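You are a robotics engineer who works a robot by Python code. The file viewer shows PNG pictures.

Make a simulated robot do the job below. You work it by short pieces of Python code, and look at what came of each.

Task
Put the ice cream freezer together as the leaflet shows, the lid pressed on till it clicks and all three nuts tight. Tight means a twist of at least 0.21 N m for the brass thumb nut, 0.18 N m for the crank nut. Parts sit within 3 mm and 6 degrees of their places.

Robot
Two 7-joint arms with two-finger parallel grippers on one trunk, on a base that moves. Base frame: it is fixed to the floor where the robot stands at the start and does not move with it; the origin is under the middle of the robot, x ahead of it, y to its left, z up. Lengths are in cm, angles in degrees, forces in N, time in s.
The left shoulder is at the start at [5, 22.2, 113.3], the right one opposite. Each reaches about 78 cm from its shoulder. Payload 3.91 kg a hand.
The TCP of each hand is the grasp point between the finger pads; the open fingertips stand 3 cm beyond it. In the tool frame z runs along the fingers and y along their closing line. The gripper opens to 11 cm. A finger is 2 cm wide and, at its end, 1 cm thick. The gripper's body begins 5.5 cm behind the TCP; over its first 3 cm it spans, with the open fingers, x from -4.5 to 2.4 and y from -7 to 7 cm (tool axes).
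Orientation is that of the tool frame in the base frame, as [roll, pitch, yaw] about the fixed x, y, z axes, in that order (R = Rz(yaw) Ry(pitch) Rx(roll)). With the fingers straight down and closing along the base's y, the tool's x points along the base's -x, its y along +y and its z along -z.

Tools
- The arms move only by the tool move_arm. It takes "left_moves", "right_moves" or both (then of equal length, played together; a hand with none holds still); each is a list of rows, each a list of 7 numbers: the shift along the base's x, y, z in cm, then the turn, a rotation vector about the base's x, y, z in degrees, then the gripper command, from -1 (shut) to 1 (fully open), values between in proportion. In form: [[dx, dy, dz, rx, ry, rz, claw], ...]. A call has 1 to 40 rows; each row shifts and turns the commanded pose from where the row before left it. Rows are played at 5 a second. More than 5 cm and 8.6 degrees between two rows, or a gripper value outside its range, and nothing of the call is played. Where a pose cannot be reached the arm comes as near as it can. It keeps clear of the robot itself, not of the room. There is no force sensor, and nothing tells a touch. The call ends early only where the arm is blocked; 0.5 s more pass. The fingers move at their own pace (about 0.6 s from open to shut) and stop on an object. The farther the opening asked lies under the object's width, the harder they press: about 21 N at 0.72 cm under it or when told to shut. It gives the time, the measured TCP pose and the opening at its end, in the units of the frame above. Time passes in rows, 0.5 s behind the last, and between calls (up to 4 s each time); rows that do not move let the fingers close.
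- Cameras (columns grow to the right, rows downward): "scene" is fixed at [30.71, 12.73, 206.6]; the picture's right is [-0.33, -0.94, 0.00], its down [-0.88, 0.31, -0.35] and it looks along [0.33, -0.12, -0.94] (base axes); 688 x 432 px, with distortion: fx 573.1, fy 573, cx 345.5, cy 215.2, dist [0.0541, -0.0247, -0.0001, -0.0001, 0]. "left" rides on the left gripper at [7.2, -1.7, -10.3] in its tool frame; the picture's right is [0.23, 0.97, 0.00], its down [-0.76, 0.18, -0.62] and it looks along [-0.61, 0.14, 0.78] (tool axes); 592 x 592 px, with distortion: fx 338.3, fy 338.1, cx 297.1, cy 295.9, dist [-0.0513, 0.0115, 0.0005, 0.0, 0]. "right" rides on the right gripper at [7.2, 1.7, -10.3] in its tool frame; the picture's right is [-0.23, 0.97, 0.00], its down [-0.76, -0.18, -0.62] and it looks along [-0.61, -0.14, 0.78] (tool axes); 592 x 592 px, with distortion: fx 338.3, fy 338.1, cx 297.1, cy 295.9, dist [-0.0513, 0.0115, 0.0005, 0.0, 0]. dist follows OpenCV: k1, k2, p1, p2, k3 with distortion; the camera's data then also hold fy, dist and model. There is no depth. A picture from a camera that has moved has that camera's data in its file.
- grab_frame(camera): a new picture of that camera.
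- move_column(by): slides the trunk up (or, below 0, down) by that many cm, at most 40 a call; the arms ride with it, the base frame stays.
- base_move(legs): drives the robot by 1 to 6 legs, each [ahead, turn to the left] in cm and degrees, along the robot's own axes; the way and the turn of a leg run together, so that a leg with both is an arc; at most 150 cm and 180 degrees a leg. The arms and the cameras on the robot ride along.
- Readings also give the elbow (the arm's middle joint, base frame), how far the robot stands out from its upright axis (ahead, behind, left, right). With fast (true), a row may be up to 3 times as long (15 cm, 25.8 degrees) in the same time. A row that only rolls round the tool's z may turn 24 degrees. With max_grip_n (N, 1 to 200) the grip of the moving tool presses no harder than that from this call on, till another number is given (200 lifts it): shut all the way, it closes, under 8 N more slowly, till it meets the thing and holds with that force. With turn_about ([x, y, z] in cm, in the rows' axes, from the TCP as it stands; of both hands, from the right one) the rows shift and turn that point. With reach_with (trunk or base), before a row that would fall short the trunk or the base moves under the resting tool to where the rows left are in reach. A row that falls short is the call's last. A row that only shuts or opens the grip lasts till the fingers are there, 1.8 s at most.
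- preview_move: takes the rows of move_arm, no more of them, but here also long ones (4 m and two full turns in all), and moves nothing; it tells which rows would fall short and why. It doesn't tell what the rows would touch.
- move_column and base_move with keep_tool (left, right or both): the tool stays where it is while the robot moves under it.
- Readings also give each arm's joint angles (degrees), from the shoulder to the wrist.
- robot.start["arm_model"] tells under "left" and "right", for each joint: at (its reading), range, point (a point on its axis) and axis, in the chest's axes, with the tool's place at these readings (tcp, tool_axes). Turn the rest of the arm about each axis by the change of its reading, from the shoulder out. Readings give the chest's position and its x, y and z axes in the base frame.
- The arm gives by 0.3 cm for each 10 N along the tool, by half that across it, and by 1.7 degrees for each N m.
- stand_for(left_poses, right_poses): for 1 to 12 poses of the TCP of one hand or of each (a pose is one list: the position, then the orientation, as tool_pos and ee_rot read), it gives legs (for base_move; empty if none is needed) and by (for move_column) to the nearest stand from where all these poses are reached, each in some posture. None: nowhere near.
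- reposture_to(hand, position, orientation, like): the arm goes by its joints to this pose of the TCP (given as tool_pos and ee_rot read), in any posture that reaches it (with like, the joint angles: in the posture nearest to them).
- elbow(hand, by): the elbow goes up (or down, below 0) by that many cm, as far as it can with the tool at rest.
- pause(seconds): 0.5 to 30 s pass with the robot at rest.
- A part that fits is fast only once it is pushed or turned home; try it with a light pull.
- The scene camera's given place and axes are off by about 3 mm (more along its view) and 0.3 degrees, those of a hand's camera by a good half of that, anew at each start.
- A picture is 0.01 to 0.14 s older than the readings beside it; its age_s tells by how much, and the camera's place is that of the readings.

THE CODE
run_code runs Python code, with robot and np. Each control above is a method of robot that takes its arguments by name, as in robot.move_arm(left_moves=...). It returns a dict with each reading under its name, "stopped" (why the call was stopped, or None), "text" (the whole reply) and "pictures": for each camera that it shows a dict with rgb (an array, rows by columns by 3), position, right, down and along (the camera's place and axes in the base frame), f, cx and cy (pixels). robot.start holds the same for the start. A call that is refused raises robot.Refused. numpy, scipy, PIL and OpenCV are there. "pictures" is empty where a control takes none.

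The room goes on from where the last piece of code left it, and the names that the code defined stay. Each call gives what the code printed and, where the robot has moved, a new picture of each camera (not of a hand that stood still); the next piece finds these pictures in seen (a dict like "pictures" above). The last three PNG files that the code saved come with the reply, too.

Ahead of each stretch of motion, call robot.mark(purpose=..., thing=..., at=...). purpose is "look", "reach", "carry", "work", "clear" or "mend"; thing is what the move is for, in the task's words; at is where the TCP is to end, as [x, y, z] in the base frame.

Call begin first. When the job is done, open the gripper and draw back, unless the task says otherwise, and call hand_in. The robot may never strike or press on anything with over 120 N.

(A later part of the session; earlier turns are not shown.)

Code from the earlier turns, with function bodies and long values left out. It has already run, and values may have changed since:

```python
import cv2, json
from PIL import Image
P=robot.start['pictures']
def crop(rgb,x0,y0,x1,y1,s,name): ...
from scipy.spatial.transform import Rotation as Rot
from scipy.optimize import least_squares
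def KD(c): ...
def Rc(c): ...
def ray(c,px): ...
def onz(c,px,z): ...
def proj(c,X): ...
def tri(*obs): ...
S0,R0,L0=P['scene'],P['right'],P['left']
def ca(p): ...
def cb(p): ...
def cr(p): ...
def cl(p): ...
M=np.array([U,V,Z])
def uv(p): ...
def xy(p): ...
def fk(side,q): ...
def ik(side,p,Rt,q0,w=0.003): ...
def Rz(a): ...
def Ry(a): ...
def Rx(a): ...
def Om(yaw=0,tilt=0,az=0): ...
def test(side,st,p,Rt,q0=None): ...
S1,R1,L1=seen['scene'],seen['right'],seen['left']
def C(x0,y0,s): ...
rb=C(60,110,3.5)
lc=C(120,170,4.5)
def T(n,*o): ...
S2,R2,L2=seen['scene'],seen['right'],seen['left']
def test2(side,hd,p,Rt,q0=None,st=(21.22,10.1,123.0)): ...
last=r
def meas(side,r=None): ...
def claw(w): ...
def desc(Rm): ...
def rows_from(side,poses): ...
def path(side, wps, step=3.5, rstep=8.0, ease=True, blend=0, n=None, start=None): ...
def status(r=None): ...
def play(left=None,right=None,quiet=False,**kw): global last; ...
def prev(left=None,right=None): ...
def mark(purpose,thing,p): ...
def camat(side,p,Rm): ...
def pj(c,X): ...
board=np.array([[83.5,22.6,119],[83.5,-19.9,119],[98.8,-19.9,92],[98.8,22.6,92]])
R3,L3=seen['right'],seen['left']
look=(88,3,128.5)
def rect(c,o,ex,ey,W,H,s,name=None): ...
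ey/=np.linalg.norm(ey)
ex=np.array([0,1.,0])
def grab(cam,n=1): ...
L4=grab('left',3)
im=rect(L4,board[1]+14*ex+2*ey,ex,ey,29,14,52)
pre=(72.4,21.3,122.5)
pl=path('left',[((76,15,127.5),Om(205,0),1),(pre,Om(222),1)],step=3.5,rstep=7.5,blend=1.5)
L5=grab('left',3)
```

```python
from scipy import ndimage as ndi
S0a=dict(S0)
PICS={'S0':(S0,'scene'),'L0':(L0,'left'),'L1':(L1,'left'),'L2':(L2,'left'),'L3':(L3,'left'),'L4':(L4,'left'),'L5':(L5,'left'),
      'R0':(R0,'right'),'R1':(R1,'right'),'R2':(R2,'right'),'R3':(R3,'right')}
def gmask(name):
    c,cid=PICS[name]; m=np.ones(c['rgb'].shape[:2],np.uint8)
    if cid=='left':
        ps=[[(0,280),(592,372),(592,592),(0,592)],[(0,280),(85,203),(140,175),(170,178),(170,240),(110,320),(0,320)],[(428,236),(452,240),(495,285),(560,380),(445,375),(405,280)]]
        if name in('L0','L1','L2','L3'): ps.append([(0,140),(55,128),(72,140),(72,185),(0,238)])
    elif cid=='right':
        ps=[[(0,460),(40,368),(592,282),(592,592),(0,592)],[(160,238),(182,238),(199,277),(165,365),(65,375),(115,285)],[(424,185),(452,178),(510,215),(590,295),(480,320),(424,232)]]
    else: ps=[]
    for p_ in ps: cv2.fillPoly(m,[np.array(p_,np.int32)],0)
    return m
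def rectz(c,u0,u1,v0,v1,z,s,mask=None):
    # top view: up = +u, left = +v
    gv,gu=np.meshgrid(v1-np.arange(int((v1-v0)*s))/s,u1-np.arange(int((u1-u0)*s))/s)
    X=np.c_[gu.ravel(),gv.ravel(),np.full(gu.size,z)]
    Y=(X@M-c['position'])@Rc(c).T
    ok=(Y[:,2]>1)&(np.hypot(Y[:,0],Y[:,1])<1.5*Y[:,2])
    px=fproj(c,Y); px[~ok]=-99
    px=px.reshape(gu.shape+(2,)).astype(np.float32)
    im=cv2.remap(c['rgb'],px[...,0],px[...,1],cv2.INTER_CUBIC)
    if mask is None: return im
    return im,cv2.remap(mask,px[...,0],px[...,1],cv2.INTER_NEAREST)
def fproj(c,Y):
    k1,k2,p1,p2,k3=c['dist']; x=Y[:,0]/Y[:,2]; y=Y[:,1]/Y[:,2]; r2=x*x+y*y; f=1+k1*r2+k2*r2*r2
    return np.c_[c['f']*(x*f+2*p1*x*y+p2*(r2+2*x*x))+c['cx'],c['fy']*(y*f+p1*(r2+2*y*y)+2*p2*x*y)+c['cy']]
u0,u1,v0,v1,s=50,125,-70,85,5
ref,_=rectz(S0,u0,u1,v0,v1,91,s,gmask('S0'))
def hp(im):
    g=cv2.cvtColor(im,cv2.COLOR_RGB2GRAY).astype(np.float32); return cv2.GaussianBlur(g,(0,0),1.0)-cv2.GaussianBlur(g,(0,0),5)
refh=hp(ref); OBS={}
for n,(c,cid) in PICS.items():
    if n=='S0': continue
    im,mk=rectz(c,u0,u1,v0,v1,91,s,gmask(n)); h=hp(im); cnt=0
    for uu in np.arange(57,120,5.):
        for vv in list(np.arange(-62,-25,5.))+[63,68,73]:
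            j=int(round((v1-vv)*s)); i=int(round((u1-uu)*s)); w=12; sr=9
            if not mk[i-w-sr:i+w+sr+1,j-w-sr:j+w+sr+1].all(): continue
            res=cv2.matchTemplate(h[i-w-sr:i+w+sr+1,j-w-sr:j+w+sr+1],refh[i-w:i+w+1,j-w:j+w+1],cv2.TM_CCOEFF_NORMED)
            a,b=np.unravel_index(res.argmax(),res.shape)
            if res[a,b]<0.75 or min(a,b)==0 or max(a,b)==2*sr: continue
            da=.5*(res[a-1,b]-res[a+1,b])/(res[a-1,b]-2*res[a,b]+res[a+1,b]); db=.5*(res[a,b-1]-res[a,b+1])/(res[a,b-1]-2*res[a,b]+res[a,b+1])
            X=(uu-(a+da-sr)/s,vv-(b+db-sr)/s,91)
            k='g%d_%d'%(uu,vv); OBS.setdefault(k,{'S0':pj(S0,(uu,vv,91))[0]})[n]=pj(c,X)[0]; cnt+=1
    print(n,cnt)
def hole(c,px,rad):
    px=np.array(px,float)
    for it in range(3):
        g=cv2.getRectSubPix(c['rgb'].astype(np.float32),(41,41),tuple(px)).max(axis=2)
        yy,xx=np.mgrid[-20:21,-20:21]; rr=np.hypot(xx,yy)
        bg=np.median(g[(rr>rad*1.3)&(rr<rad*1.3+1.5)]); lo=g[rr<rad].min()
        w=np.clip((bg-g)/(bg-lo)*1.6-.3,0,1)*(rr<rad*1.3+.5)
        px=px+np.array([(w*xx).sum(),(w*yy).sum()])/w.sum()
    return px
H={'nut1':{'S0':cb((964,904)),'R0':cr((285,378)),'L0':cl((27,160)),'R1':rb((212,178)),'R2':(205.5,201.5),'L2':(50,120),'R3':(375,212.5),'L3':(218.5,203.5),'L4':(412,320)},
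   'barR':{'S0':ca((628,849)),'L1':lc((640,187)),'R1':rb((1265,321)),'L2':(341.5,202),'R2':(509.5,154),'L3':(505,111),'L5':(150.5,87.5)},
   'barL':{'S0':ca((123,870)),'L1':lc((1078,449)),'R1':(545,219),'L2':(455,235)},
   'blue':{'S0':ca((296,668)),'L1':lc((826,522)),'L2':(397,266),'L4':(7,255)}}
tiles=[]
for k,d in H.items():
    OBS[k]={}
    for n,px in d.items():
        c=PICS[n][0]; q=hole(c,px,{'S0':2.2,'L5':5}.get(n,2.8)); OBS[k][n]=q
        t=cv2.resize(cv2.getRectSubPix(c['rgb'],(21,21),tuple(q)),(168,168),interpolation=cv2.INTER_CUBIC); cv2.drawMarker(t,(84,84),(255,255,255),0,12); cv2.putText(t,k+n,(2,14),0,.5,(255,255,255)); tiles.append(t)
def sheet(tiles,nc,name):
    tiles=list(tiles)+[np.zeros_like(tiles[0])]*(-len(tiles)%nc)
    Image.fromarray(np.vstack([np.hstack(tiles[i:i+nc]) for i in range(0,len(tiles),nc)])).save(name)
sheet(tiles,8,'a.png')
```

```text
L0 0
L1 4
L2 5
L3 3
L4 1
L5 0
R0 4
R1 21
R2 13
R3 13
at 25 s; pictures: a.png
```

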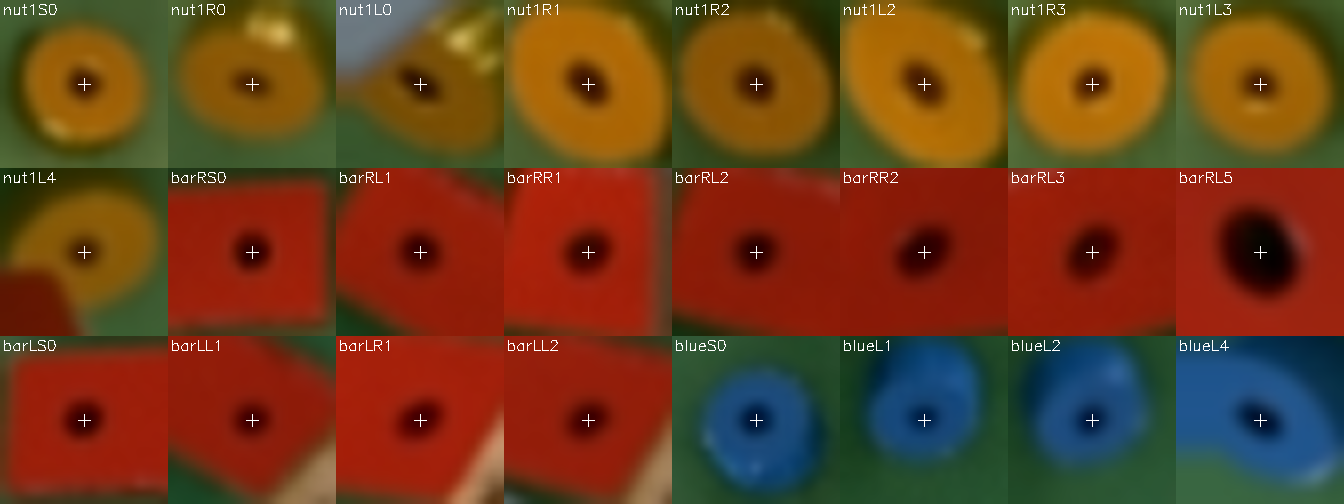

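```python
CAL={k:np.zeros(6) for k in ('scene','left','right')}; PN={}
def fix(c,cid,cal=None,pn=None):
    cal=CAL[cid] if cal is None else cal
    Rm=Rc(c); d=dict(c); pos=np.array(c['position'])+Rm.T@cal[3:]
    Rm=Rot.from_rotvec(np.radians(cal[:3])).as_matrix()@Rm
    if pn is not None:
        Rm=Rot.from_rotvec(np.radians(pn[:3])).as_matrix()@Rm; pos=pos+pn[3:]
    d['position']=pos; d['right'],d['down'],d['along']=Rm; return d
def fp(c,X): return fproj(c,(np.atleast_2d(X)@M-c['position'])@np.array([c['right'],c['down'],c['along']]).T)
def und(c,px):
    K,D=KD(c); p=cv2.undistortPointsIter(np.array(px,float).reshape(-1,1,2),K,D,None,None,(3,50,1e-9))[:,0]; return np.c_[p,np.ones(len(p))]
def backz(c,n,z):
    d=n@np.array([c['right'],c['down'],c['along']])@M.T; o=uv(c['position']); return o+d*((z-o[2])/d[:,2])[:,None]
def PC(n): return fix(*PICS[n],pn=PN.get(n))
def circ_edges(c,cen,rad,mode,mask=None,w=3.0,ang=None,chan=None,thr=3,N=72):
    # mode: 'ridge', +1 (brighter outside), -1 (darker outside), 0 (either); search +-w px along the image normal
    a=np.radians(np.linspace(0,360,N,endpoint=False) if ang is None else ang)
    f=lambda r_,a_:fp(c,np.c_[cen[0]+r_*np.cos(a_),cen[1]+r_*np.sin(a_),np.full(len(a_),cen[2])])
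    p=f(rad,a); t=f(rad,a+.01)-p; nn=np.c_[t[:,1],-t[:,0]]; nn/=np.linalg.norm(nn,axis=1)[:,None]; nn*=np.sign(((f(rad*1.01,a)-p)*nn).sum(1))[:,None]
    rgb=c['rgb'].astype(np.float32); g=rgb@np.array(chan if chan is not None else (1/3,1/3,1/3),np.float32)
    g=cv2.GaussianBlur(g,(0,0),.6); ss=np.arange(-w-1,w+1.01,.25); out=[]
    for pi,ni in zip(p,nn):
        q=pi+ss[:,None]*ni
        if q.min()<1 or q[:,0].max()>g.shape[1]-2 or q[:,1].max()>g.shape[0]-2: continue
        if mask is not None and not mask[q[:,1].round().astype(int),q[:,0].round().astype(int)].all(): continue
        v=ndi.gaussian_filter1d(ndi.map_coordinates(g,[q[:,1],q[:,0]],order=1),2)
        sc_=np.gradient(v)*4
        sc_=-np.gradient(sc_)*4 if mode=='ridge' else (np.abs(sc_) if mode==0 else sc_*mode)
        i=4+np.argmax(sc_[4:-4])
        if sc_[i]<thr or i in(4,len(ss)-5): continue
        d=.5*(sc_[i-1]-sc_[i+1])/(sc_[i-1]-2*sc_[i]+sc_[i+1]); out.append(pi+(ss[i]+d*.25)*ni)
    return np.array(out).reshape(-1,2)
def circ_res(c,n,par):
    X=backz(c,n,par[2]); o=uv(c['position'])
    return (np.hypot(X[:,0]-par[0],X[:,1]-par[1])-par[3])*c['f']/np.linalg.norm(X-o,axis=1)
CIR={}; PTS={}
def BA(verbose=True):
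    names=[n for n in PICS if PICS[n][1]!='scene']; pk=list(OBS); ck=list(CIR)
    for k in pk:
        if k not in PTS: PTS[k]=uv(tri(*[(PC(n),px) for n,px in OBS[k].items()])[0])
    cn={k:{n:und(PICS[n][0],e) for n,e in CIR[k]['e'].items() if len(e)} for k in ck}
    x0=np.r_[np.concatenate([CAL[k] for k in CAL]),np.concatenate([PN.get(n,np.zeros(6)) for n in names]),np.concatenate([PTS[k] for k in pk]),np.concatenate([CIR[k]['p'] for k in ck]+[[]]),91.]
    byp={n:[(i,OBS[k][n]) for i,k in enumerate(pk) if n in OBS[k]] for n in PICS}
    gi=[i for i,k in enumerate(pk) if k[0]=='g']
    def un(x):
        cal=dict(zip(CAL,x[:18].reshape(3,6))); i=18+6*len(names); pn=dict(zip(names,x[18:i].reshape(-1,6))); j=i+3*len(pk)
        return cal,pn,x[i:j].reshape(-1,3),x[j:-1].reshape(-1,4),x[-1]
    def f(x,rep=False):
        cal,pn,pt,ci,zc=un(x); res=[]
        cs={n:fix(c,cid,cal[cid],pn.get(n)) for n,(c,cid) in PICS.items()}
        for n,l in byp.items():
            if l:
                e=fp(cs[n],pt[[i for i,_ in l]])-np.array([p for _,p in l]); res.append(e.ravel()/.25)
                if rep: print(n,len(l),'rms',round(float(np.sqrt((e**2).mean())),2),end='; ')
        for k,par in zip(ck,ci):
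            for n,nn in cn[k].items():
                e=circ_res(cs[n],nn,par); res.append(e/.25*min(1,np.sqrt(12/len(e))))
                if rep: print(k,n,len(e),round(float(np.median(abs(e))),2),end='; ')
        res.append((pt[gi,2]-zc)/.03)
        for k,v in cal.items(): res.append(v/(np.array([.3]*3+[.3,.3,.6]) if k=='scene' else .17))
        for v in pn.values(): res.append(v/np.array([.06]*3+[.05]*3))
        return np.concatenate(res)
    r=least_squares(f,x0,loss='soft_l1',f_scale=1.5,max_nfev=25)
    cal,pn,pt,ci,zc=un(r.x); CAL.update(cal); PN.update(pn); PTS.update(zip(pk,pt))
    for k,par in zip(ck,ci): CIR[k]['p']=par
    if verbose:
        f(r.x,True); print(); sd=np.sqrt(np.diag(np.linalg.inv(r.jac.T@r.jac)))
        for i,k in enumerate(CAL): print(k,CAL[k],'sd',sd[6*i:6*i+6])
        print('counter z',zc)
        for k in pk:
            if k[0]!='g': print(k,PTS[k])
        for k in ck: print(k,CIR[k]['p'])
BA()
CIR['can']={'p':np.array([71.7,22.5,107.7,4.9]),'e':{}}
for it,w in enumerate((7,3)):
    for n in ('S0','L1','L2','L3','L5','R1'):
        CIR['can']['e'][n]=circ_edges(PC(n),CIR['can']['p'][:3],CIR['can']['p'][3],'ridge',gmask(n),w=w,chan=(1,0,0))
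    BA(it==1)
```

```text
S0 47 rms 0.08; L0 1 rms 0.1; L1 7 rms 0.09; L2 9 rms 0.06; L3 5 rms 0.05; L4 3 rms 0.16; L5 1 rms 0.08; R0 5 rms 0.05; R1 24 rms 0.06; R2 15 rms 0.06; R3 14 rms 0.06; 
scene [-0.05  0.05 -0.13  0.43  0.5  -0.42] sd [0.15 0.11 0.09 0.24 0.3  0.25]
left [ 0.17 -0.01 -0.05  0.07 -0.19  0.85] sd [0.12 0.09 0.08 0.09 0.14 0.16]
right [ 0.25 -0.11  0.11 -0.03 -0.1   0.12] sd [0.11 0.09 0.09 0.09 0.13 0.15]
counter z 91.07014158378911
nut1 [ 59.2  -16.13  93.8 ]
barR [62.07 32.05 93.62]
barL [63.36 55.14 93.16]
blue [72.17 47.02 94.29]
S0 47 rms 0.04; L0 1 rms 0.01; L1 7 rms 0.08; L2 9 rms 0.05; L3 5 rms 0.05; L4 3 rms 0.08; L5 1 rms 0.05; R0 5 rms 0.05; R1 24 rms 0.04; R2 15 rms 0.06; R3 14 rms 0.06; can S0 72 0.11; can L1 48 0.11; can L2 72 0.12; can L3 58 0.07; can L5 72 0.22; can R1 50 0.11; 
scene [ 0.12 -0.09 -0.08  0.38  0.1   0.16] sd [0.1  0.07 0.08 0.13 0.19 0.2 ]
left [0.07 0.07 0.   0.01 0.14 0.84] sd [0.07 0.06 0.07 0.05 0.11 0.14]
right [ 0.25 -0.16  0.15 -0.14  0.16 -0.06] sd [0.09 0.08 0.08 0.08 0.12 0.13]
counter z 91.97780789942065
nut1 [ 59.09 -16.04  94.54]
barR [61.99 31.78 94.16]
barL [63.06 54.35 94.21]
blue [71.9  46.51 94.97]
can [ 71.2   22.18 109.21   4.89]
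at 25 s; pictures: none, as the robot has not moved
```

```python
def zoom(c,cx,cy,half,s,gain=1.0,grid=10,marks=None):
    x0,y0=int(cx)-half,int(cy)-half
    pad=cv2.copyMakeBorder(c['rgb'],200,200,200,200,cv2.BORDER_CONSTANT)
    t=cv2.resize(pad[y0+200:y0+200+2*half,x0+200:x0+200+2*half],None,fx=s,fy=s,interpolation=cv2.INTER_CUBIC)
    t=np.ascontiguousarray((255*np.clip(t/255.*gain,0,1)**(1 if gain==1 else .8)).astype(np.uint8))
    if grid:
        for x in range(x0+(-x0%grid),x0+2*half,grid):
            X=int((x-x0+.5)*s); cv2.line(t,(X,0),(X,6),(255,255,0)); cv2.putText(t,str(x),(X-12,18),0,.38,(255,255,0))
            for y in range(y0+(-y0%grid),y0+2*half,grid): t[int((y-y0+.5)*s),X]=(255,255,0)
        for y in range(y0+(-y0%grid),y0+2*half,grid):
            Y=int((y-y0+.5)*s); cv2.line(t,(0,Y),(6,Y),(255,255,0)); cv2.putText(t,str(y),(8,Y+4),0,.38,(255,255,0))
    if marks is not None:
        for q in np.atleast_2d(marks): cv2.circle(t,(int(((q[0]-x0+.5)*s-.5)*16),int(((q[1]-y0+.5)*s-.5)*16)),20,(0,255,255),-1,cv2.LINE_AA,4)
    return t
sheet([zoom(L0,150,208,40,8,1.3),zoom(L0,430,268,40,8,1.3),zoom(R0,178,268,40,8,1.3),zoom(R0,445,212,40,8,1.3)],2,'a.png')
sheet([zoom(L3,150,208,40,8,1.3),zoom(L5,430,268,40,8,1.3),zoom(R3,178,268,40,8,1.3),zoom(R2,445,212,40,8,1.3)],2,'b.png')
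```

```text
at 25 s; pictures: a.png, b.png
```

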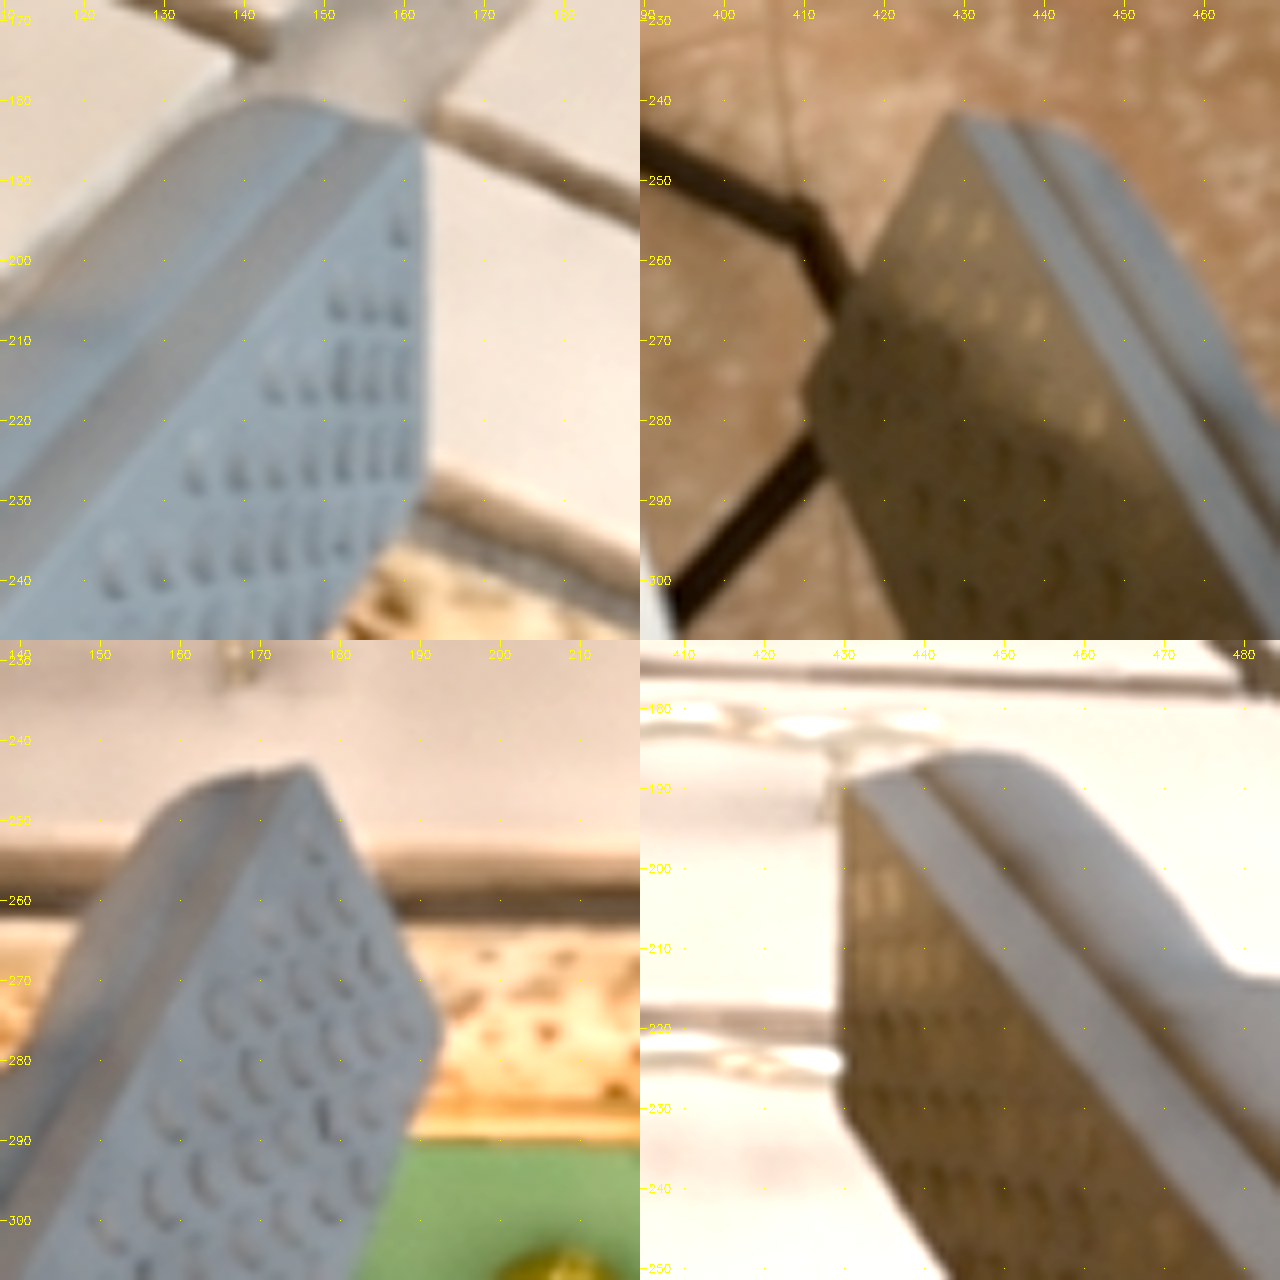

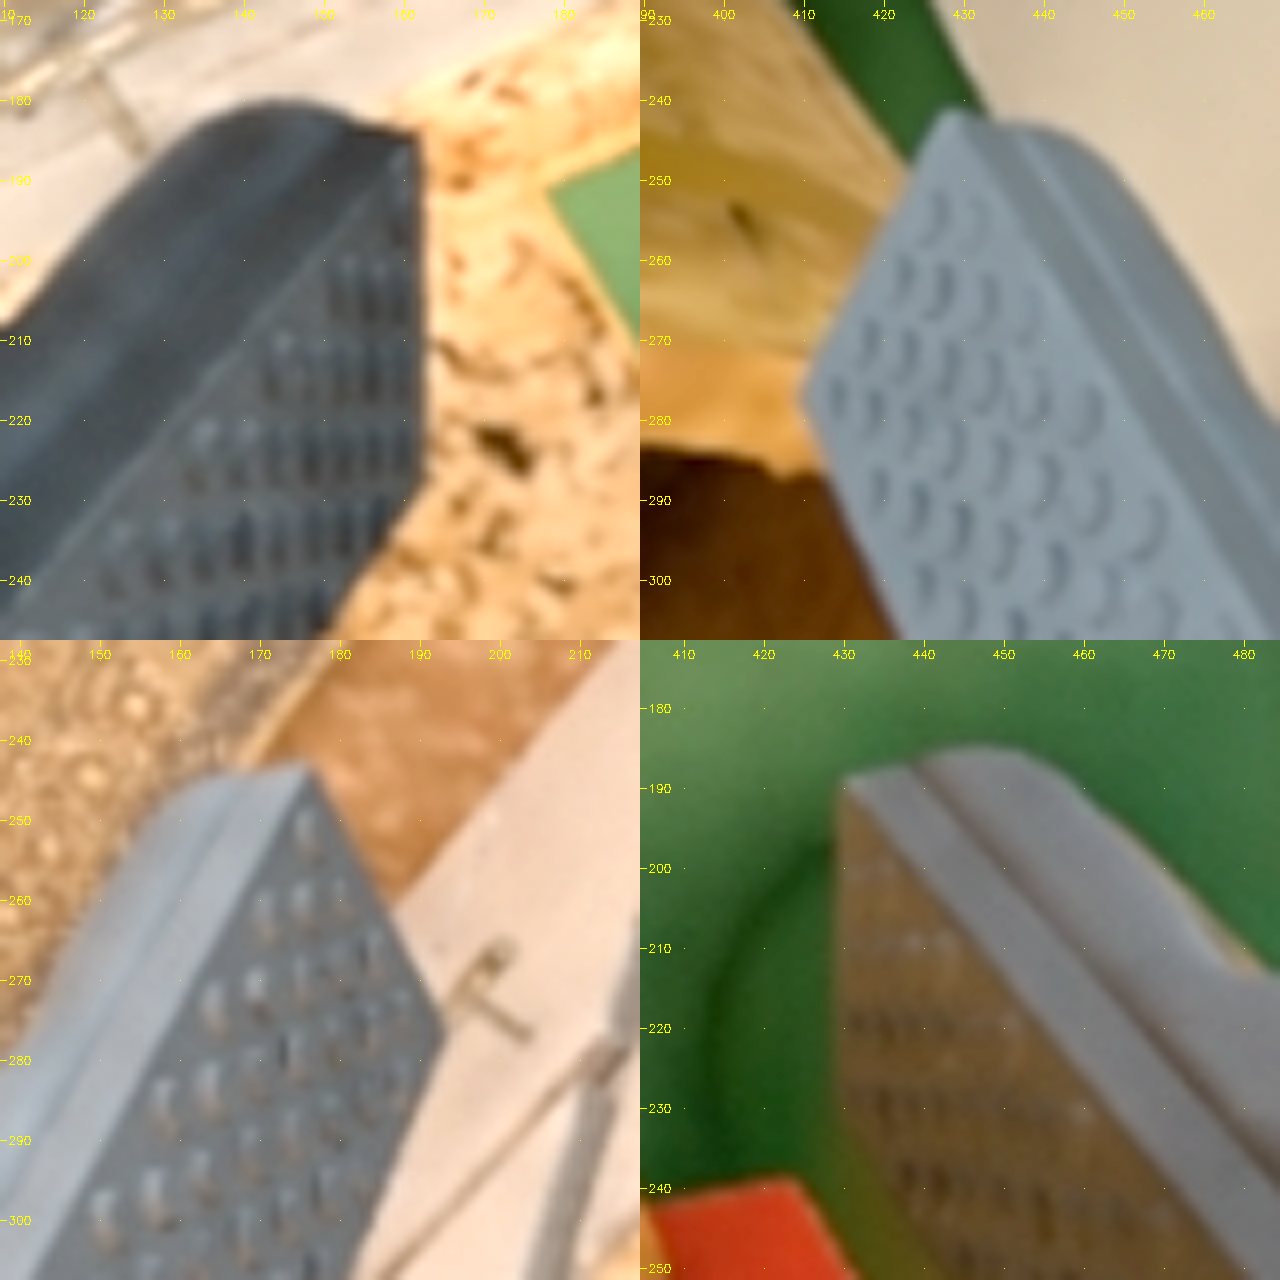

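```python
def nominal(side):
    p=np.array(robot.start[side+'_tool_pos']); Rt=Rot.from_euler('xyz',robot.start[side+'_ee_rot'],degrees=True).as_matrix()
    return Rt.T@(P[side]['position']-p), Rc(P[side])@Rt
for s_ in ('left','right'): print(nominal(s_))
pl_,Rl_=meas('left'); print(Rl_.T@(uv(L5['position'])-pl_), Rc(L5)@M.T@Rl_)
NOM={}
(a_,Ra),(b_,Rb)=nominal('left'),nominal('right')
F=np.diag([1,-1,1.]); G=np.diag([-1,1,1.])
pm=(a_+F@b_+Rl_.T@(uv(L5['position'])-pl_))/3
Rm_=Rot.from_matrix([Ra,G@Rb@F,Rc(L5)@M.T@Rl_]).mean().as_matrix()
NOM['left']=(pm,Rm_); NOM['right']=(F@pm,G@Rm_@F); print(NOM)
def toolcam(side,cal=None):
    cal=CAL[side] if cal is None else cal; p,Rm=NOM[side]
    return p+Rm.T@cal[3:], Rot.from_rotvec(np.radians(cal[:3])).as_matrix()@Rm
def tproj(side,X,cal=None):
    p,Rm=toolcam(side,cal); return fproj(P[side],(np.atleast_2d(X)-p)@Rm.T)
FING={'left':np.array([(162.2,183.3),(163.1,229.0),(428.3,241.0),(409.6,277.0)]),'right':np.array([(176.5,242.3),(193.3,277.0),(429.3,188.7),(428.6,229)])}
FG=np.array([1.0,3.0])
def BA(verbose=True):
    names=[n for n in PICS if PICS[n][1]!='scene']; pk=list(OBS); ck=list(CIR)
    for k in pk:
        if k not in PTS: PTS[k]=uv(tri(*[(PC(n),px) for n,px in OBS[k].items()])[0])
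    cn={k:{n:und(PICS[n][0],e) for n,e in CIR[k]['e'].items() if len(e)} for k in ck}
    x0=np.r_[np.concatenate([CAL[k] for k in CAL]),np.concatenate([PN.get(n,np.zeros(6)) for n in names]),np.concatenate([PTS[k] for k in pk]),np.concatenate([CIR[k]['p'] for k in ck]+[[]]),FG,91.5]
    byp={n:[(i,OBS[k][n]) for i,k in enumerate(pk) if n in OBS[k]] for n in PICS}
    gi=[i for i,k in enumerate(pk) if k[0]=='g']
    def un(x):
        cal=dict(zip(CAL,x[:18].reshape(3,6))); i=18+6*len(names); pn=dict(zip(names,x[18:i].reshape(-1,6))); j=i+3*len(pk)
        return cal,pn,x[i:j].reshape(-1,3),x[j:-3].reshape(-1,4),x[-3:-1],x[-1]
    def rob(e): return np.sign(e)*np.sqrt(2*2.25*(np.sqrt(1+e*e/2.25)-1))
    def f(x,rep=False):
        cal,pn,pt,ci,fg,zc=un(x); res=[]
        cs={n:fix(c,cid,cal[cid],pn.get(n)) for n,(c,cid) in PICS.items()}
        for n,l in byp.items():
            if l:
                e=fp(cs[n],pt[[i for i,_ in l]])-np.array([p for _,p in l]); sg=np.array([.5 if pk[i][0]=='m' else .15 for i,_ in l])[:,None]; res.append(rob((e/sg).ravel()))
                if rep: print(n,len(l),'rms',round(float(np.sqrt((e**2).mean())),2),end='; ')
        for k,par in zip(ck,ci):
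            for n,nn in cn[k].items():
                e=circ_res(cs[n],nn,par); res.append(rob(e/.25)*min(1,np.sqrt(12/len(e))))
                if rep: print(k,n,len(e),round(float(np.median(abs(e))),2),end='; ')
        res.append((pt[gi,2]-zc)/.03)
        Xf=np.array([(fg[0],-5.495,fg[1]),(-fg[0],-5.495,fg[1]),(fg[0],5.495,fg[1]),(-fg[0],5.495,fg[1])])
        for s_ in FING:
            e=tproj(s_,Xf,cal[s_])-FING[s_]; res.append(e.ravel()/.7)
            if rep: print('\nfing',s_,e.ravel())
        res.append((fg-[1,3])/.1)
        for k,v in cal.items(): res.append(v/(np.array([.3]*3+[.3,.3,.9]) if k=='scene' else np.array([.17]*5+[.5])))
        for v in pn.values(): res.append(v/np.array([.06]*3+[.05]*3))
        return np.concatenate(res)
    r=least_squares(f,x0,max_nfev=25,x_scale='jac')
    cal,pn,pt,ci,fg,zc=un(r.x); CAL.update(cal); PN.update(pn); PTS.update(zip(pk,pt)); FG[:]=fg
    for k,par in zip(ck,ci): CIR[k]['p']=par
    if verbose:
        f(r.x,True); print(); sd=np.sqrt(np.diag(np.linalg.inv(r.jac.T@r.jac)))
        for i,k in enumerate(CAL): print(k,CAL[k],'sd',sd[6*i:6*i+6])
        print('counter z',zc,'finger',fg,'cost',r.cost, 'pn rms',np.sqrt((np.array(list(pn.values()))**2).mean(0)))
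        for k in pk:
            if k[0]!='g': print(k,PTS[k])
        for k in ck: print(k,CIR[k]['p'])
BA()
```

```text
(array([  7.23,  -1.58, -10.61]), array([[ 0.23,  0.97,  0.  ],
       [-0.76,  0.18, -0.62],
       [-0.61,  0.14,  0.78]]))
(array([  7.4 ,   1.54, -10.31]), array([[-0.23,  0.97, -0.  ],
       [-0.76, -0.18, -0.62],
       [-0.61, -0.14,  0.78]]))
[  7.24  -1.82 -10.65] [[ 0.22  0.97 -0.  ]
 [-0.76  0.18 -0.62]
 [-0.61  0.14  0.78]]
{'left': (array([  7.29,  -1.64, -10.52]), array([[ 0.23,  0.97,  0.  ],
       [-0.76,  0.18, -0.62],
       [-0.61,  0.14,  0.78]])), 'right': (array([  7.29,   1.64, -10.52]), array([[-0.23,  0.97, -0.  ],
       [-0.76, -0.18, -0.62],
       [-0.61, -0.14,  0.78]]))}
S0 47 rms 0.04; L0 1 rms 0.0; L1 7 rms 0.08; L2 9 rms 0.05; L3 5 rms 0.03; L4 3 rms 0.1; L5 1 rms 0.03; R0 5 rms 0.04; R1 24 rms 0.04; R2 15 rms 0.05; R3 14 rms 0.06; can S0 72 0.1; can L1 48 0.1; can L2 72 0.11; can L3 58 0.07; can L5 72 0.23; can R1 50 0.12; 
fing left [-0.08  0.48 -0.51 -0.68  0.29  0.24 -0.1   0.29]

fing right [ 0.04 -0.44  0.56 -0.93 -0.73  0.07 -0.39  1.44]

scene [ 0.17 -0.07 -0.08  0.48  0.07  0.63] sd [0.08 0.05 0.06 0.1  0.15 0.12]
left [ 0.01  0.06 -0.   -0.02  0.01  1.17] sd [0.05 0.05 0.05 0.02 0.06 0.07]
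right [ 0.17 -0.17  0.14 -0.18  0.05  0.34] sd [0.06 0.06 0.06 0.02 0.06 0.08]
counter z 91.61471324082352 finger [0.96 2.96] cost 59.645941737780674 pn rms [0.03 0.05 0.02 0.01 0.05 0.04]
nut1 [ 59.13 -16.05  94.2 ]
barR [62.   31.71 93.89]
barL [63.08 54.25 93.89]
blue [71.9  46.41 94.67]
can [ 71.19  22.12 108.93   4.88]
at 25 s; pictures: none, as the robot has not moved
```

```python
TR={'L0':([25.94,10.18,130.67],[-179.9,0.1,-179.9]),'L1':([48.03,16.16,140.77],[-179.9,0.1,-176.5]),'L2':([50.79,7.99,140.69],[-179.9,0.1,166.0]),'L3':([47.79,-8.55,140.74],[-179.8,0.2,131.0]),
 'L5':(last['left_tool_pos'],last['left_ee_rot']),
 'R0':([26.69,-8.17,126.49],[180,-.1,-180]),'R1':([49.91,-2.03,136.31],[179.9,0,-176.6]),'R2':([46.98,-9.99,136.46],[180,0,166]),'R3':([34.24,-21.14,136.43],[179.9,0,130.8])}
for n,(p,e) in TR.items():
    Rt=Rot.from_euler('xyz',e,degrees=True).as_matrix(); c=PICS[n][0]
    print(n,Rt.T@(c['position']-p),Rot.from_matrix(Rc(c)@Rt@NOM[PICS[n][1]][1].T).as_rotvec(degrees=True))
for i in range(3):
    g=robot.grab_frame(camera='left'); print(g.keys() if i==0 else '',g['pictures']['left']['position'],g.get('left_tool_pos'),g.get('left_ee_rot'))
print(g['text'])
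print(last['pictures'].keys(), seen['left']['position'], L5['position'])
```

```text
L0 [  7.23  -1.58 -10.61] [-0.06  0.02 -0.03]
L1 [  7.4   -1.59 -10.51] [-0.06 -0.17  0.02]
L2 [  7.44  -1.73 -10.52] [ 0.   -0.12  0.07]
L3 [  7.33  -1.86 -10.48] [-0.09 -0.11 -0.1 ]
L5 [  7.24  -1.82 -10.65] [-0.04  0.01 -0.13]
R0 [  7.4    1.54 -10.31] [ 0.11  0.03 -0.15]
R1 [  7.44   1.7  -10.4 ] [ 0.04  0.09 -0.03]
R2 [  7.32   1.59 -10.37] [ 0.06  0.21 -0.2 ]
R3 [  7.31   1.69 -10.18] [0.01 0.12 0.  ]
dict_keys(['stopped', 'text', 'taken', 'pictures']) [ 80.93   7.71 133.08] None None
 [ 80.93   7.71 133.08] None None
 [ 80.93   7.71 133.08] None None
taken
dict_keys([]) [ 80.93   7.71 133.08] [ 80.93   7.71 133.08]
at 25 s; pictures: none, as the robot has not moved
```

```python
NOM0={'left':np.array([7.3,-1.71,-10.45]),'right':np.array([7.3,1.66,-10.31])}
for s_ in NOM:
    Rs=[Rc(PICS[n][0])@Rot.from_euler('xyz',e,degrees=True).as_matrix() for n,(p,e) in TR.items() if PICS[n][1]==s_]
    NOM[s_]=(NOM0[s_].copy(),Rot.from_matrix(Rs).mean().as_matrix())
def toolcam(side,cal=None,p=None):
    cal=CAL[side] if cal is None else cal; p0,Rm=NOM[side]; p=p0 if p is None else p
    return p+Rm.T@cal[3:], Rot.from_rotvec(np.radians(cal[:3])).as_matrix()@Rm
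def tproj(side,X,cal=None,p=None):
    p,Rm=toolcam(side,cal,p); return fproj(P[side],(np.atleast_2d(X)-p)@Rm.T)
def tool_of(c,side):
    p,Rm=NOM[side]; Rt=M@Rc(c).T@Rm; return uv(c['position'])-Rt@p, Rt
def BA(verbose=True):
    names=[n for n in PICS if PICS[n][1]!='scene']; pk=list(OBS); ck=list(CIR)
    for k in pk:
        if k not in PTS: PTS[k]=uv(tri(*[(PC(n),px) for n,px in OBS[k].items()])[0])
    cn={k:{n:und(PICS[n][0],e) for n,e in CIR[k]['e'].items() if len(e)} for k in ck}
    x0=np.r_[np.concatenate([CAL[k] for k in CAL]),np.concatenate([PN.get(n,np.zeros(6)) for n in names]),np.concatenate([PTS[k] for k in pk]),np.concatenate([CIR[k]['p'] for k in ck]+[[]]),NOM['left'][0],NOM['right'][0],FG,91.5]
    byp={n:[(i,OBS[k][n]) for i,k in enumerate(pk) if n in OBS[k]] for n in PICS}
    gi=[i for i,k in enumerate(pk) if k[0]=='g']
    def un(x):
        cal=dict(zip(CAL,x[:18].reshape(3,6))); i=18+6*len(names); pn=dict(zip(names,x[18:i].reshape(-1,6))); j=i+3*len(pk)
        return cal,pn,x[i:j].reshape(-1,3),x[j:-9].reshape(-1,4),dict(left=x[-9:-6],right=x[-6:-3]),x[-3:-1],x[-1]
    def rob(e): return np.sign(e)*np.sqrt(2*2.25*(np.sqrt(1+e*e/2.25)-1))
    def f(x,rep=False):
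        cal,pn,pt,ci,nm,fg,zc=un(x); res=[]
        cs={n:fix(c,cid,cal[cid],pn.get(n)) for n,(c,cid) in PICS.items()}
        for n,l in byp.items():
            if l:
                e=fp(cs[n],pt[[i for i,_ in l]])-np.array([p for _,p in l]); sg=np.array([.5 if pk[i][0]=='m' else .15 for i,_ in l])[:,None]; res.append(rob((e/sg).ravel()))
                if rep: print(n,len(l),round(float(np.sqrt((e**2).mean())),2),end='; ')
        for k,par in zip(ck,ci):
            for n,nn in cn[k].items():
                e=circ_res(cs[n],nn,par); res.append(rob(e/CIR[k].get('s',.25))*min(1,np.sqrt(12/len(e))))
                if rep: print(k,n,len(e),round(float(np.median(abs(e))),2),end='; ')
        res.append((pt[gi,2]-zc)/.03)
        Xf=np.array([(fg[0],-5.495,fg[1]),(-fg[0],-5.495,fg[1]),(fg[0],5.495,fg[1]),(-fg[0],5.495,fg[1])])
        for s_ in FING:
            e=tproj(s_,Xf,cal[s_],nm[s_])-FING[s_]; res.append(e.ravel()/.7); res.append((nm[s_]-NOM0[s_])/.12)
        res.append((fg-[1,3])/.1)
        for k,v in cal.items(): res.append(v/(np.array([.3]*3+[.3,.3,.9]) if k=='scene' else np.array([.17]*5+[.6])))
        for v in pn.values(): res.append(v/np.array([.05]*3+[.04]*3))
        return np.concatenate(res)
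    r=least_squares(f,x0,max_nfev=25,x_scale='jac')
    cal,pn,pt,ci,nm,fg,zc=un(r.x); CAL.update(cal); PN.update(pn); PTS.update(zip(pk,pt)); FG[:]=fg
    for s_ in nm: NOM[s_]=(nm[s_],NOM[s_][1])
    for k,par in zip(ck,ci): CIR[k]['p']=par
    if verbose:
        f(r.x,True); print(); sd=np.sqrt(np.diag(np.linalg.inv(r.jac.T@r.jac)))
        for i,k in enumerate(CAL): print(k,CAL[k],'sd',sd[6*i:6*i+6])
        print('counter z',zc,'finger',fg,'nom',nm,'cost',r.cost, 'pn rms',np.sqrt((np.array(list(pn.values()))**2).mean(0)))
        for k in pk:
            if k[0]!='g': print(k,PTS[k])
        for k in ck: print(k,CIR[k]['p'])
BA()
def ring3(cen,r,n=60):
    a=np.linspace(0,2*np.pi,n,endpoint=False); return np.c_[cen[0]+r*np.cos(a),cen[1]+r*np.sin(a),np.full(n,cen[2])]
def TT(n,*o):
    X,e=tri(*[(PC(a) if isinstance(a,str) else a,np.array(b,float)) for a,b in o]); print(n,uv(X),np.array(e).tolist()); return uv(X)
TT('studL top',('S0',cb((300,597))),('R1',rb((890,682))),('L5',(302.8,326.3)))
TT('stand corner',('S0',cb((95,590))),('L5',(344.5,68.5)))
TT('matFR',('S0',cb((1105,992))),('R1',rb((65,58))),('L3',(178,191)))
TT('matFL',('S0',ca((66,1060))),('L1',lc((1240,325))),('R1',(581,172)))
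sheet([zoom(S0,418,195,75,5,1.3,grid=20),zoom(R1,225,250,100,3.75,1.3,grid=20),zoom(R2,335,250,100,3.75,1.3,grid=20),zoom(L3,342,235,100,3.75,1.3,grid=20)],2,'a.png')
```

```text
S0 47 0.04; L0 1 0.0; L1 7 0.08; L2 9 0.05; L3 5 0.04; L4 3 0.07; L5 1 0.05; R0 5 0.04; R1 24 0.04; R2 15 0.06; R3 14 0.05; can S0 72 0.1; can L1 48 0.1; can L2 72 0.13; can L3 58 0.07; can L5 72 0.23; can R1 50 0.12; 
scene [ 0.13 -0.09 -0.09  0.41  0.13  0.46] sd [0.08 0.05 0.06 0.1  0.15 0.14]
left [ 0.06  0.08 -0.01  0.02  0.02  1.07] sd [0.05 0.05 0.05 0.04 0.08 0.09]
right [ 0.2  -0.16  0.14 -0.13  0.06  0.18] sd [0.06 0.05 0.05 0.05 0.08 0.1 ]
counter z 91.72058340099105 finger [0.96 2.99] nom {'left': array([  7.23,  -1.69, -10.43]), 'right': array([  7.2 ,   1.61, -10.31])} cost 59.33235069523187 pn rms [0.03 0.05 0.02 0.01 0.04 0.03]
nut1 [ 59.11 -16.03  94.29]
barR [62.   31.75 93.97]
barL [63.08 54.31 93.97]
blue [71.91 46.46 94.75]
can [ 71.19  22.15 109.01   4.88]
studL top [ 67.4   13.73 115.68] [[0.0, 0.3], [-0.0, 0.3], [0.2, -0.1]]
stand corner [78.36 22.05 94.31] [[-0.1, 0.1], [0.2, 0.2]]
matFR [ 55.   -22.23  92.29] [[-0.1, -0.1], [0.1, -0.1], [-0.2, -0.0]]
matFL [54.91 56.99 92.78] [[-0.1, 0.4], [-0.4, 0.4], [0.1, -0.2]]
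at 25 s; pictures: a.png
```

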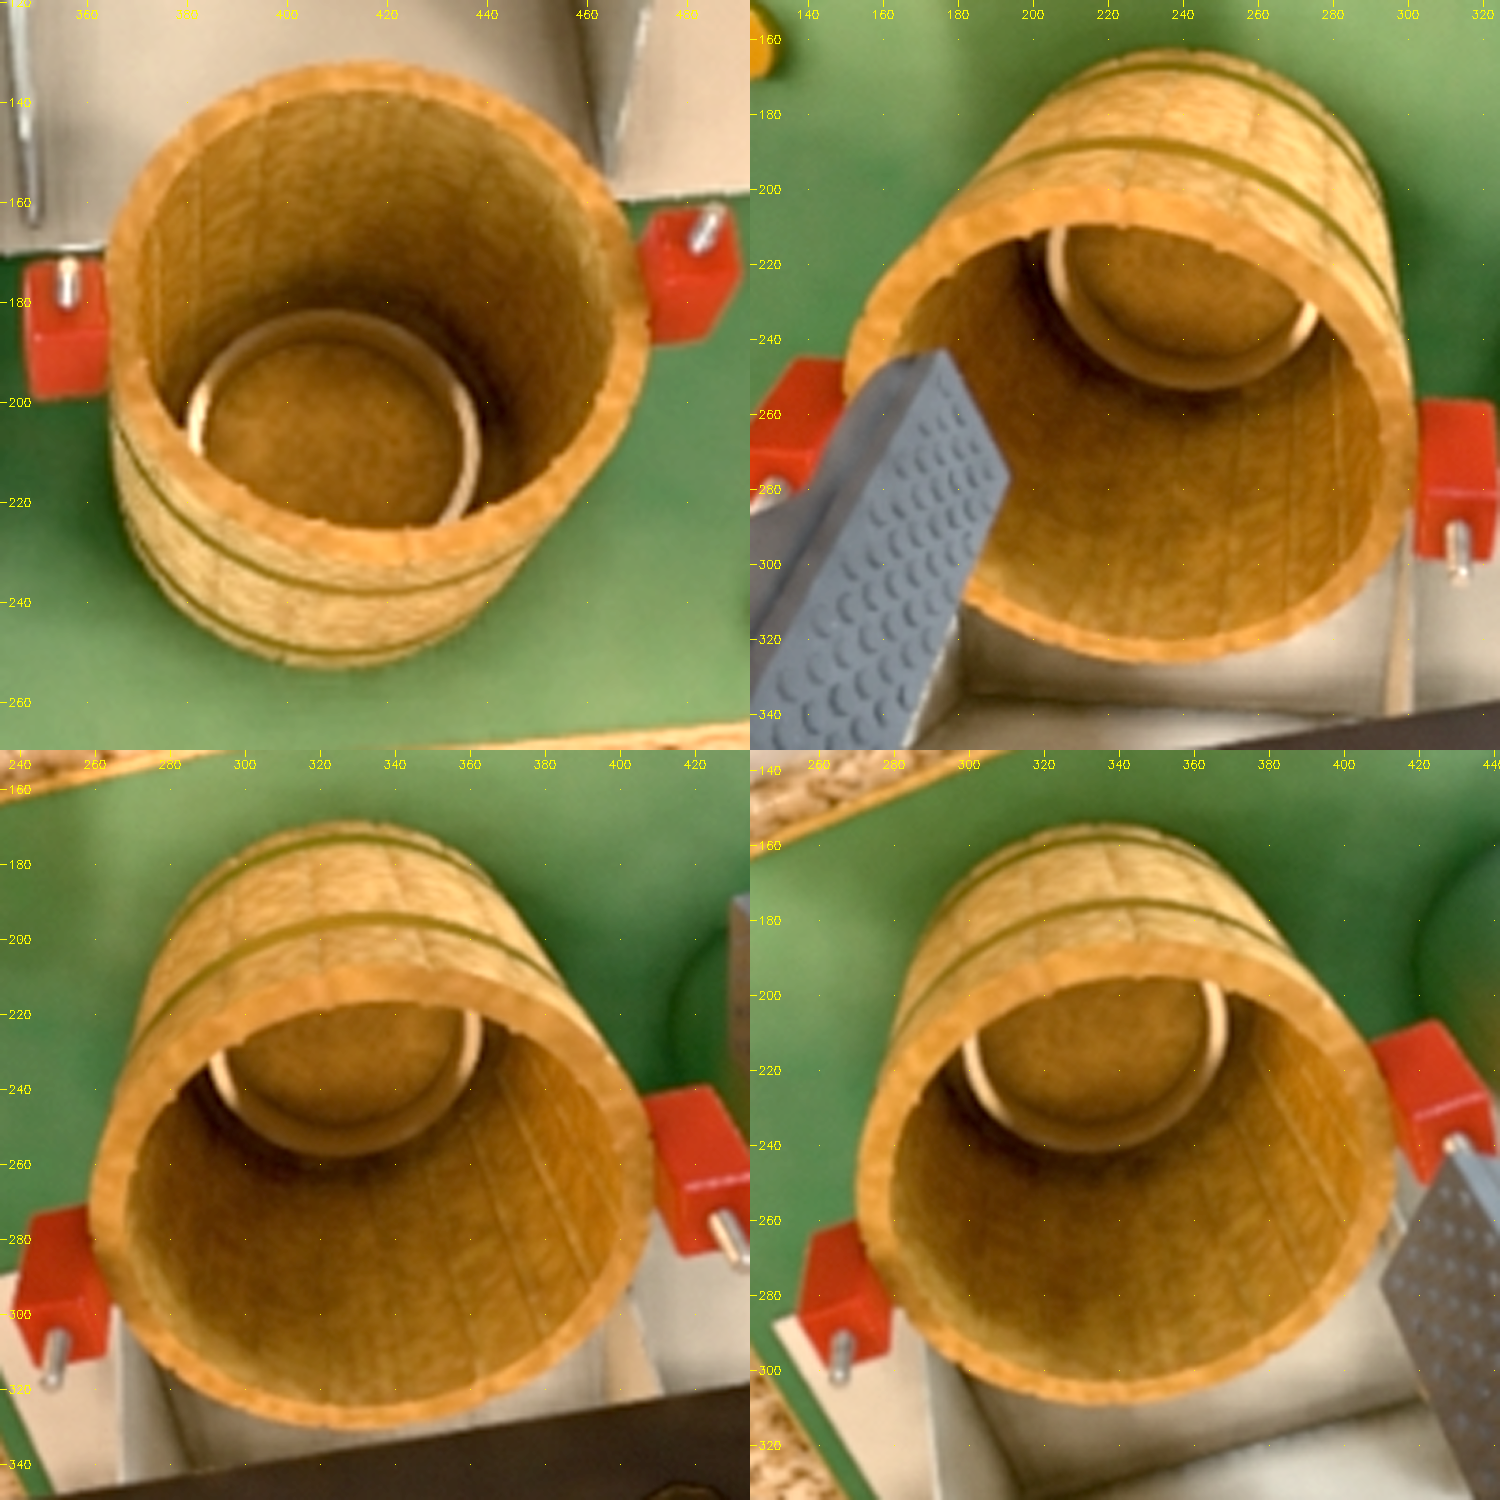

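```python
OBS['mstudLtop']={'S0':np.array((356.2,172.6)),'R1':np.array((313.7,303)),'L5':np.array((302.8,326.3)),'R2':np.array((432.3,284.5))}
OBS['mstudRtop']={'S0':np.array((485.6,162.0)),'R2':np.array((248.3,318)),'L3':np.array((265.5,302)),'L2':np.array((27,241.5))}
TT('sL',*OBS['mstudLtop'].items()); TT('sR',*OBS['mstudRtop'].items())
def fitc(edges,p0,fixz=False):
    nn={n:(PC(n) if isinstance(n,str) and n in PICS else CAMS[n]) for n in edges}
    un_={n:und(nn[n],e) for n,e in edges.items() if len(e)}
    def f(p):
        q=p.copy()
        if fixz: q[2]=p0[2]
        return np.concatenate([circ_res(nn[n],un_[n],q) for n in un_]+[[(p[2]-p0[2])*.01]])
    r=least_squares(f,np.array(p0,float),loss='soft_l1',f_scale=.3); return r.x,round(float(np.median(abs(r.fun))),2),len(r.fun)
CAMS={}
rimo={'S0':[(418,132.3),(472.5,190),(422,232.3),(364,177)],'R2':[(330,206.5),(409,265),(330,330),(258,270)],'L3':[(342,186.5),(413.5,245),(338,309),(270,252)],'R1':[(222,199),(301.5,262),(232,326),(150,247)]}
p,e,n_=fitc({k:np.array(v,float) for k,v in rimo.items()},[68,2,110,9.5]); print('rim outer',p,e)
ri={'S0':[(409,181.6),(438.7,210),(381,202),(434,223),(392,187)],'R2':[(325,258.3),(363,225),(290,234),(350,248),(300,249)],'L3':[(331,242),(369,208),(298,212),(360,228),(308,233)],'R1':[(243,253.3),(203.5,215),(275,236),(218,243)]}
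p2,e,n_=fitc({k:np.array(v,float) for k,v in ri.items()},[68,2,95,6]); print('ring outer',p2,e)
pin=p.copy(); pin[3]-=1.0
for it in range(2):
    E={n:circ_edges(PC(n),pin[:3],pin[3],+1,gmask(n),w=3,chan=(1,0,0),thr=5) for n in ('S0','R1','R2','L3','L5','L4')}
    pin,e,n_=fitc(E,pin); print('rim inner',pin,e,n_)
CIR['rimin']={'p':pin,'e':E,'s':.4}
def vis_in(c,X,rim):
    o=uv(c['position']); t=(rim[2]-o[2])/(X[:,2]-o[2]); Y=o+(X-o)*t[:,None]; return np.hypot(Y[:,0]-rim[0],Y[:,1]-rim[1])<rim[3]-.6
for it in range(2):
    E2={}
    for n in ('S0','R1','R2','L3','L4','L5'):
        a=np.linspace(0,360,90,endpoint=False); ok=vis_in(PC(n),ring3(p2,p2[3],90),pin)
        E2[n]=circ_edges(PC(n),p2[:3],p2[3],-1,gmask(n),w=2.5,chan=(.5,.5,0),ang=a[ok],thr=2) if ok.any() else []
    p2,e,n_=fitc(E2,p2); print('ring outer',p2,e,n_,{k:len(v) for k,v in E2.items()})
sheet([zoom(S0,418,195,75,5,1.3,0,fp(PC('S0'),np.r_[ring3(p2,p2[3]),ring3(pin,pin[3]),ring3(p2,5.2)])),zoom(L4,305,300,50,7.5,1.5,0,fp(PC('L4'),np.r_[ring3(p2,p2[3]),ring3(pin,pin[3]),ring3(p2,5.2)])),
 zoom(R2,335,250,75,5,1.3,0,fp(PC('R2'),np.r_[ring3(p2,p2[3]),ring3(pin,pin[3]),ring3(p2,5.2)])),zoom(L5,360,290,75,5,1.5,0,fp(PC('L5'),np.r_[ring3(p2,p2[3]),ring3(pin,pin[3]),ring3(p2,5.2)]))],2,'a.png')
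cc=CIR['can']['p']
for nm,md,dr in (('can outer',-1,.12),('can inner',1,-.12)):
    print(nm,fitc({'L5':circ_edges(PC('L5'),cc[:3],cc[3]+dr,md,None,w=2,chan=(1,0,0))},cc,True))
```

```text
sL [ 67.3   13.67 115.44] [[0.5, 1.0], [-0.3, -0.1], [-0.6, -1.4], [0.5, 1.8]]
sR [ 67.65  -9.01 114.9 ] [[-0.2, -0.0], [-0.1, -0.6], [-0.2, -0.1], [-0.3, 0.8]]
rim outer [ 67.31   2.37 110.03   9.94] 0.21
ring outer [67.17  2.44 95.98  6.04] 0.36
rim inner [ 67.39   2.42 109.98   8.74] 0.22 261
rim inner [ 67.4    2.43 109.97   8.73] 0.29 283
ring outer [67.38  2.42 95.75  6.03] 0.11 232 {'S0': 48, 'R1': 40, 'R2': 40, 'L3': 45, 'L4': 35, 'L5': 23}
ring outer [67.39  2.42 95.71  6.03] 0.1 229 {'S0': 48, 'R1': 41, 'R2': 42, 'L3': 45, 'L4': 34, 'L5': 18}
can outer (array([ 71.17,  22.13, 109.01,   5.01]), 0.07, 73)
can inner (array([ 71.17,  22.15, 109.01,   4.76]), 0.04, 73)
at 25 s; pictures: a.png
```

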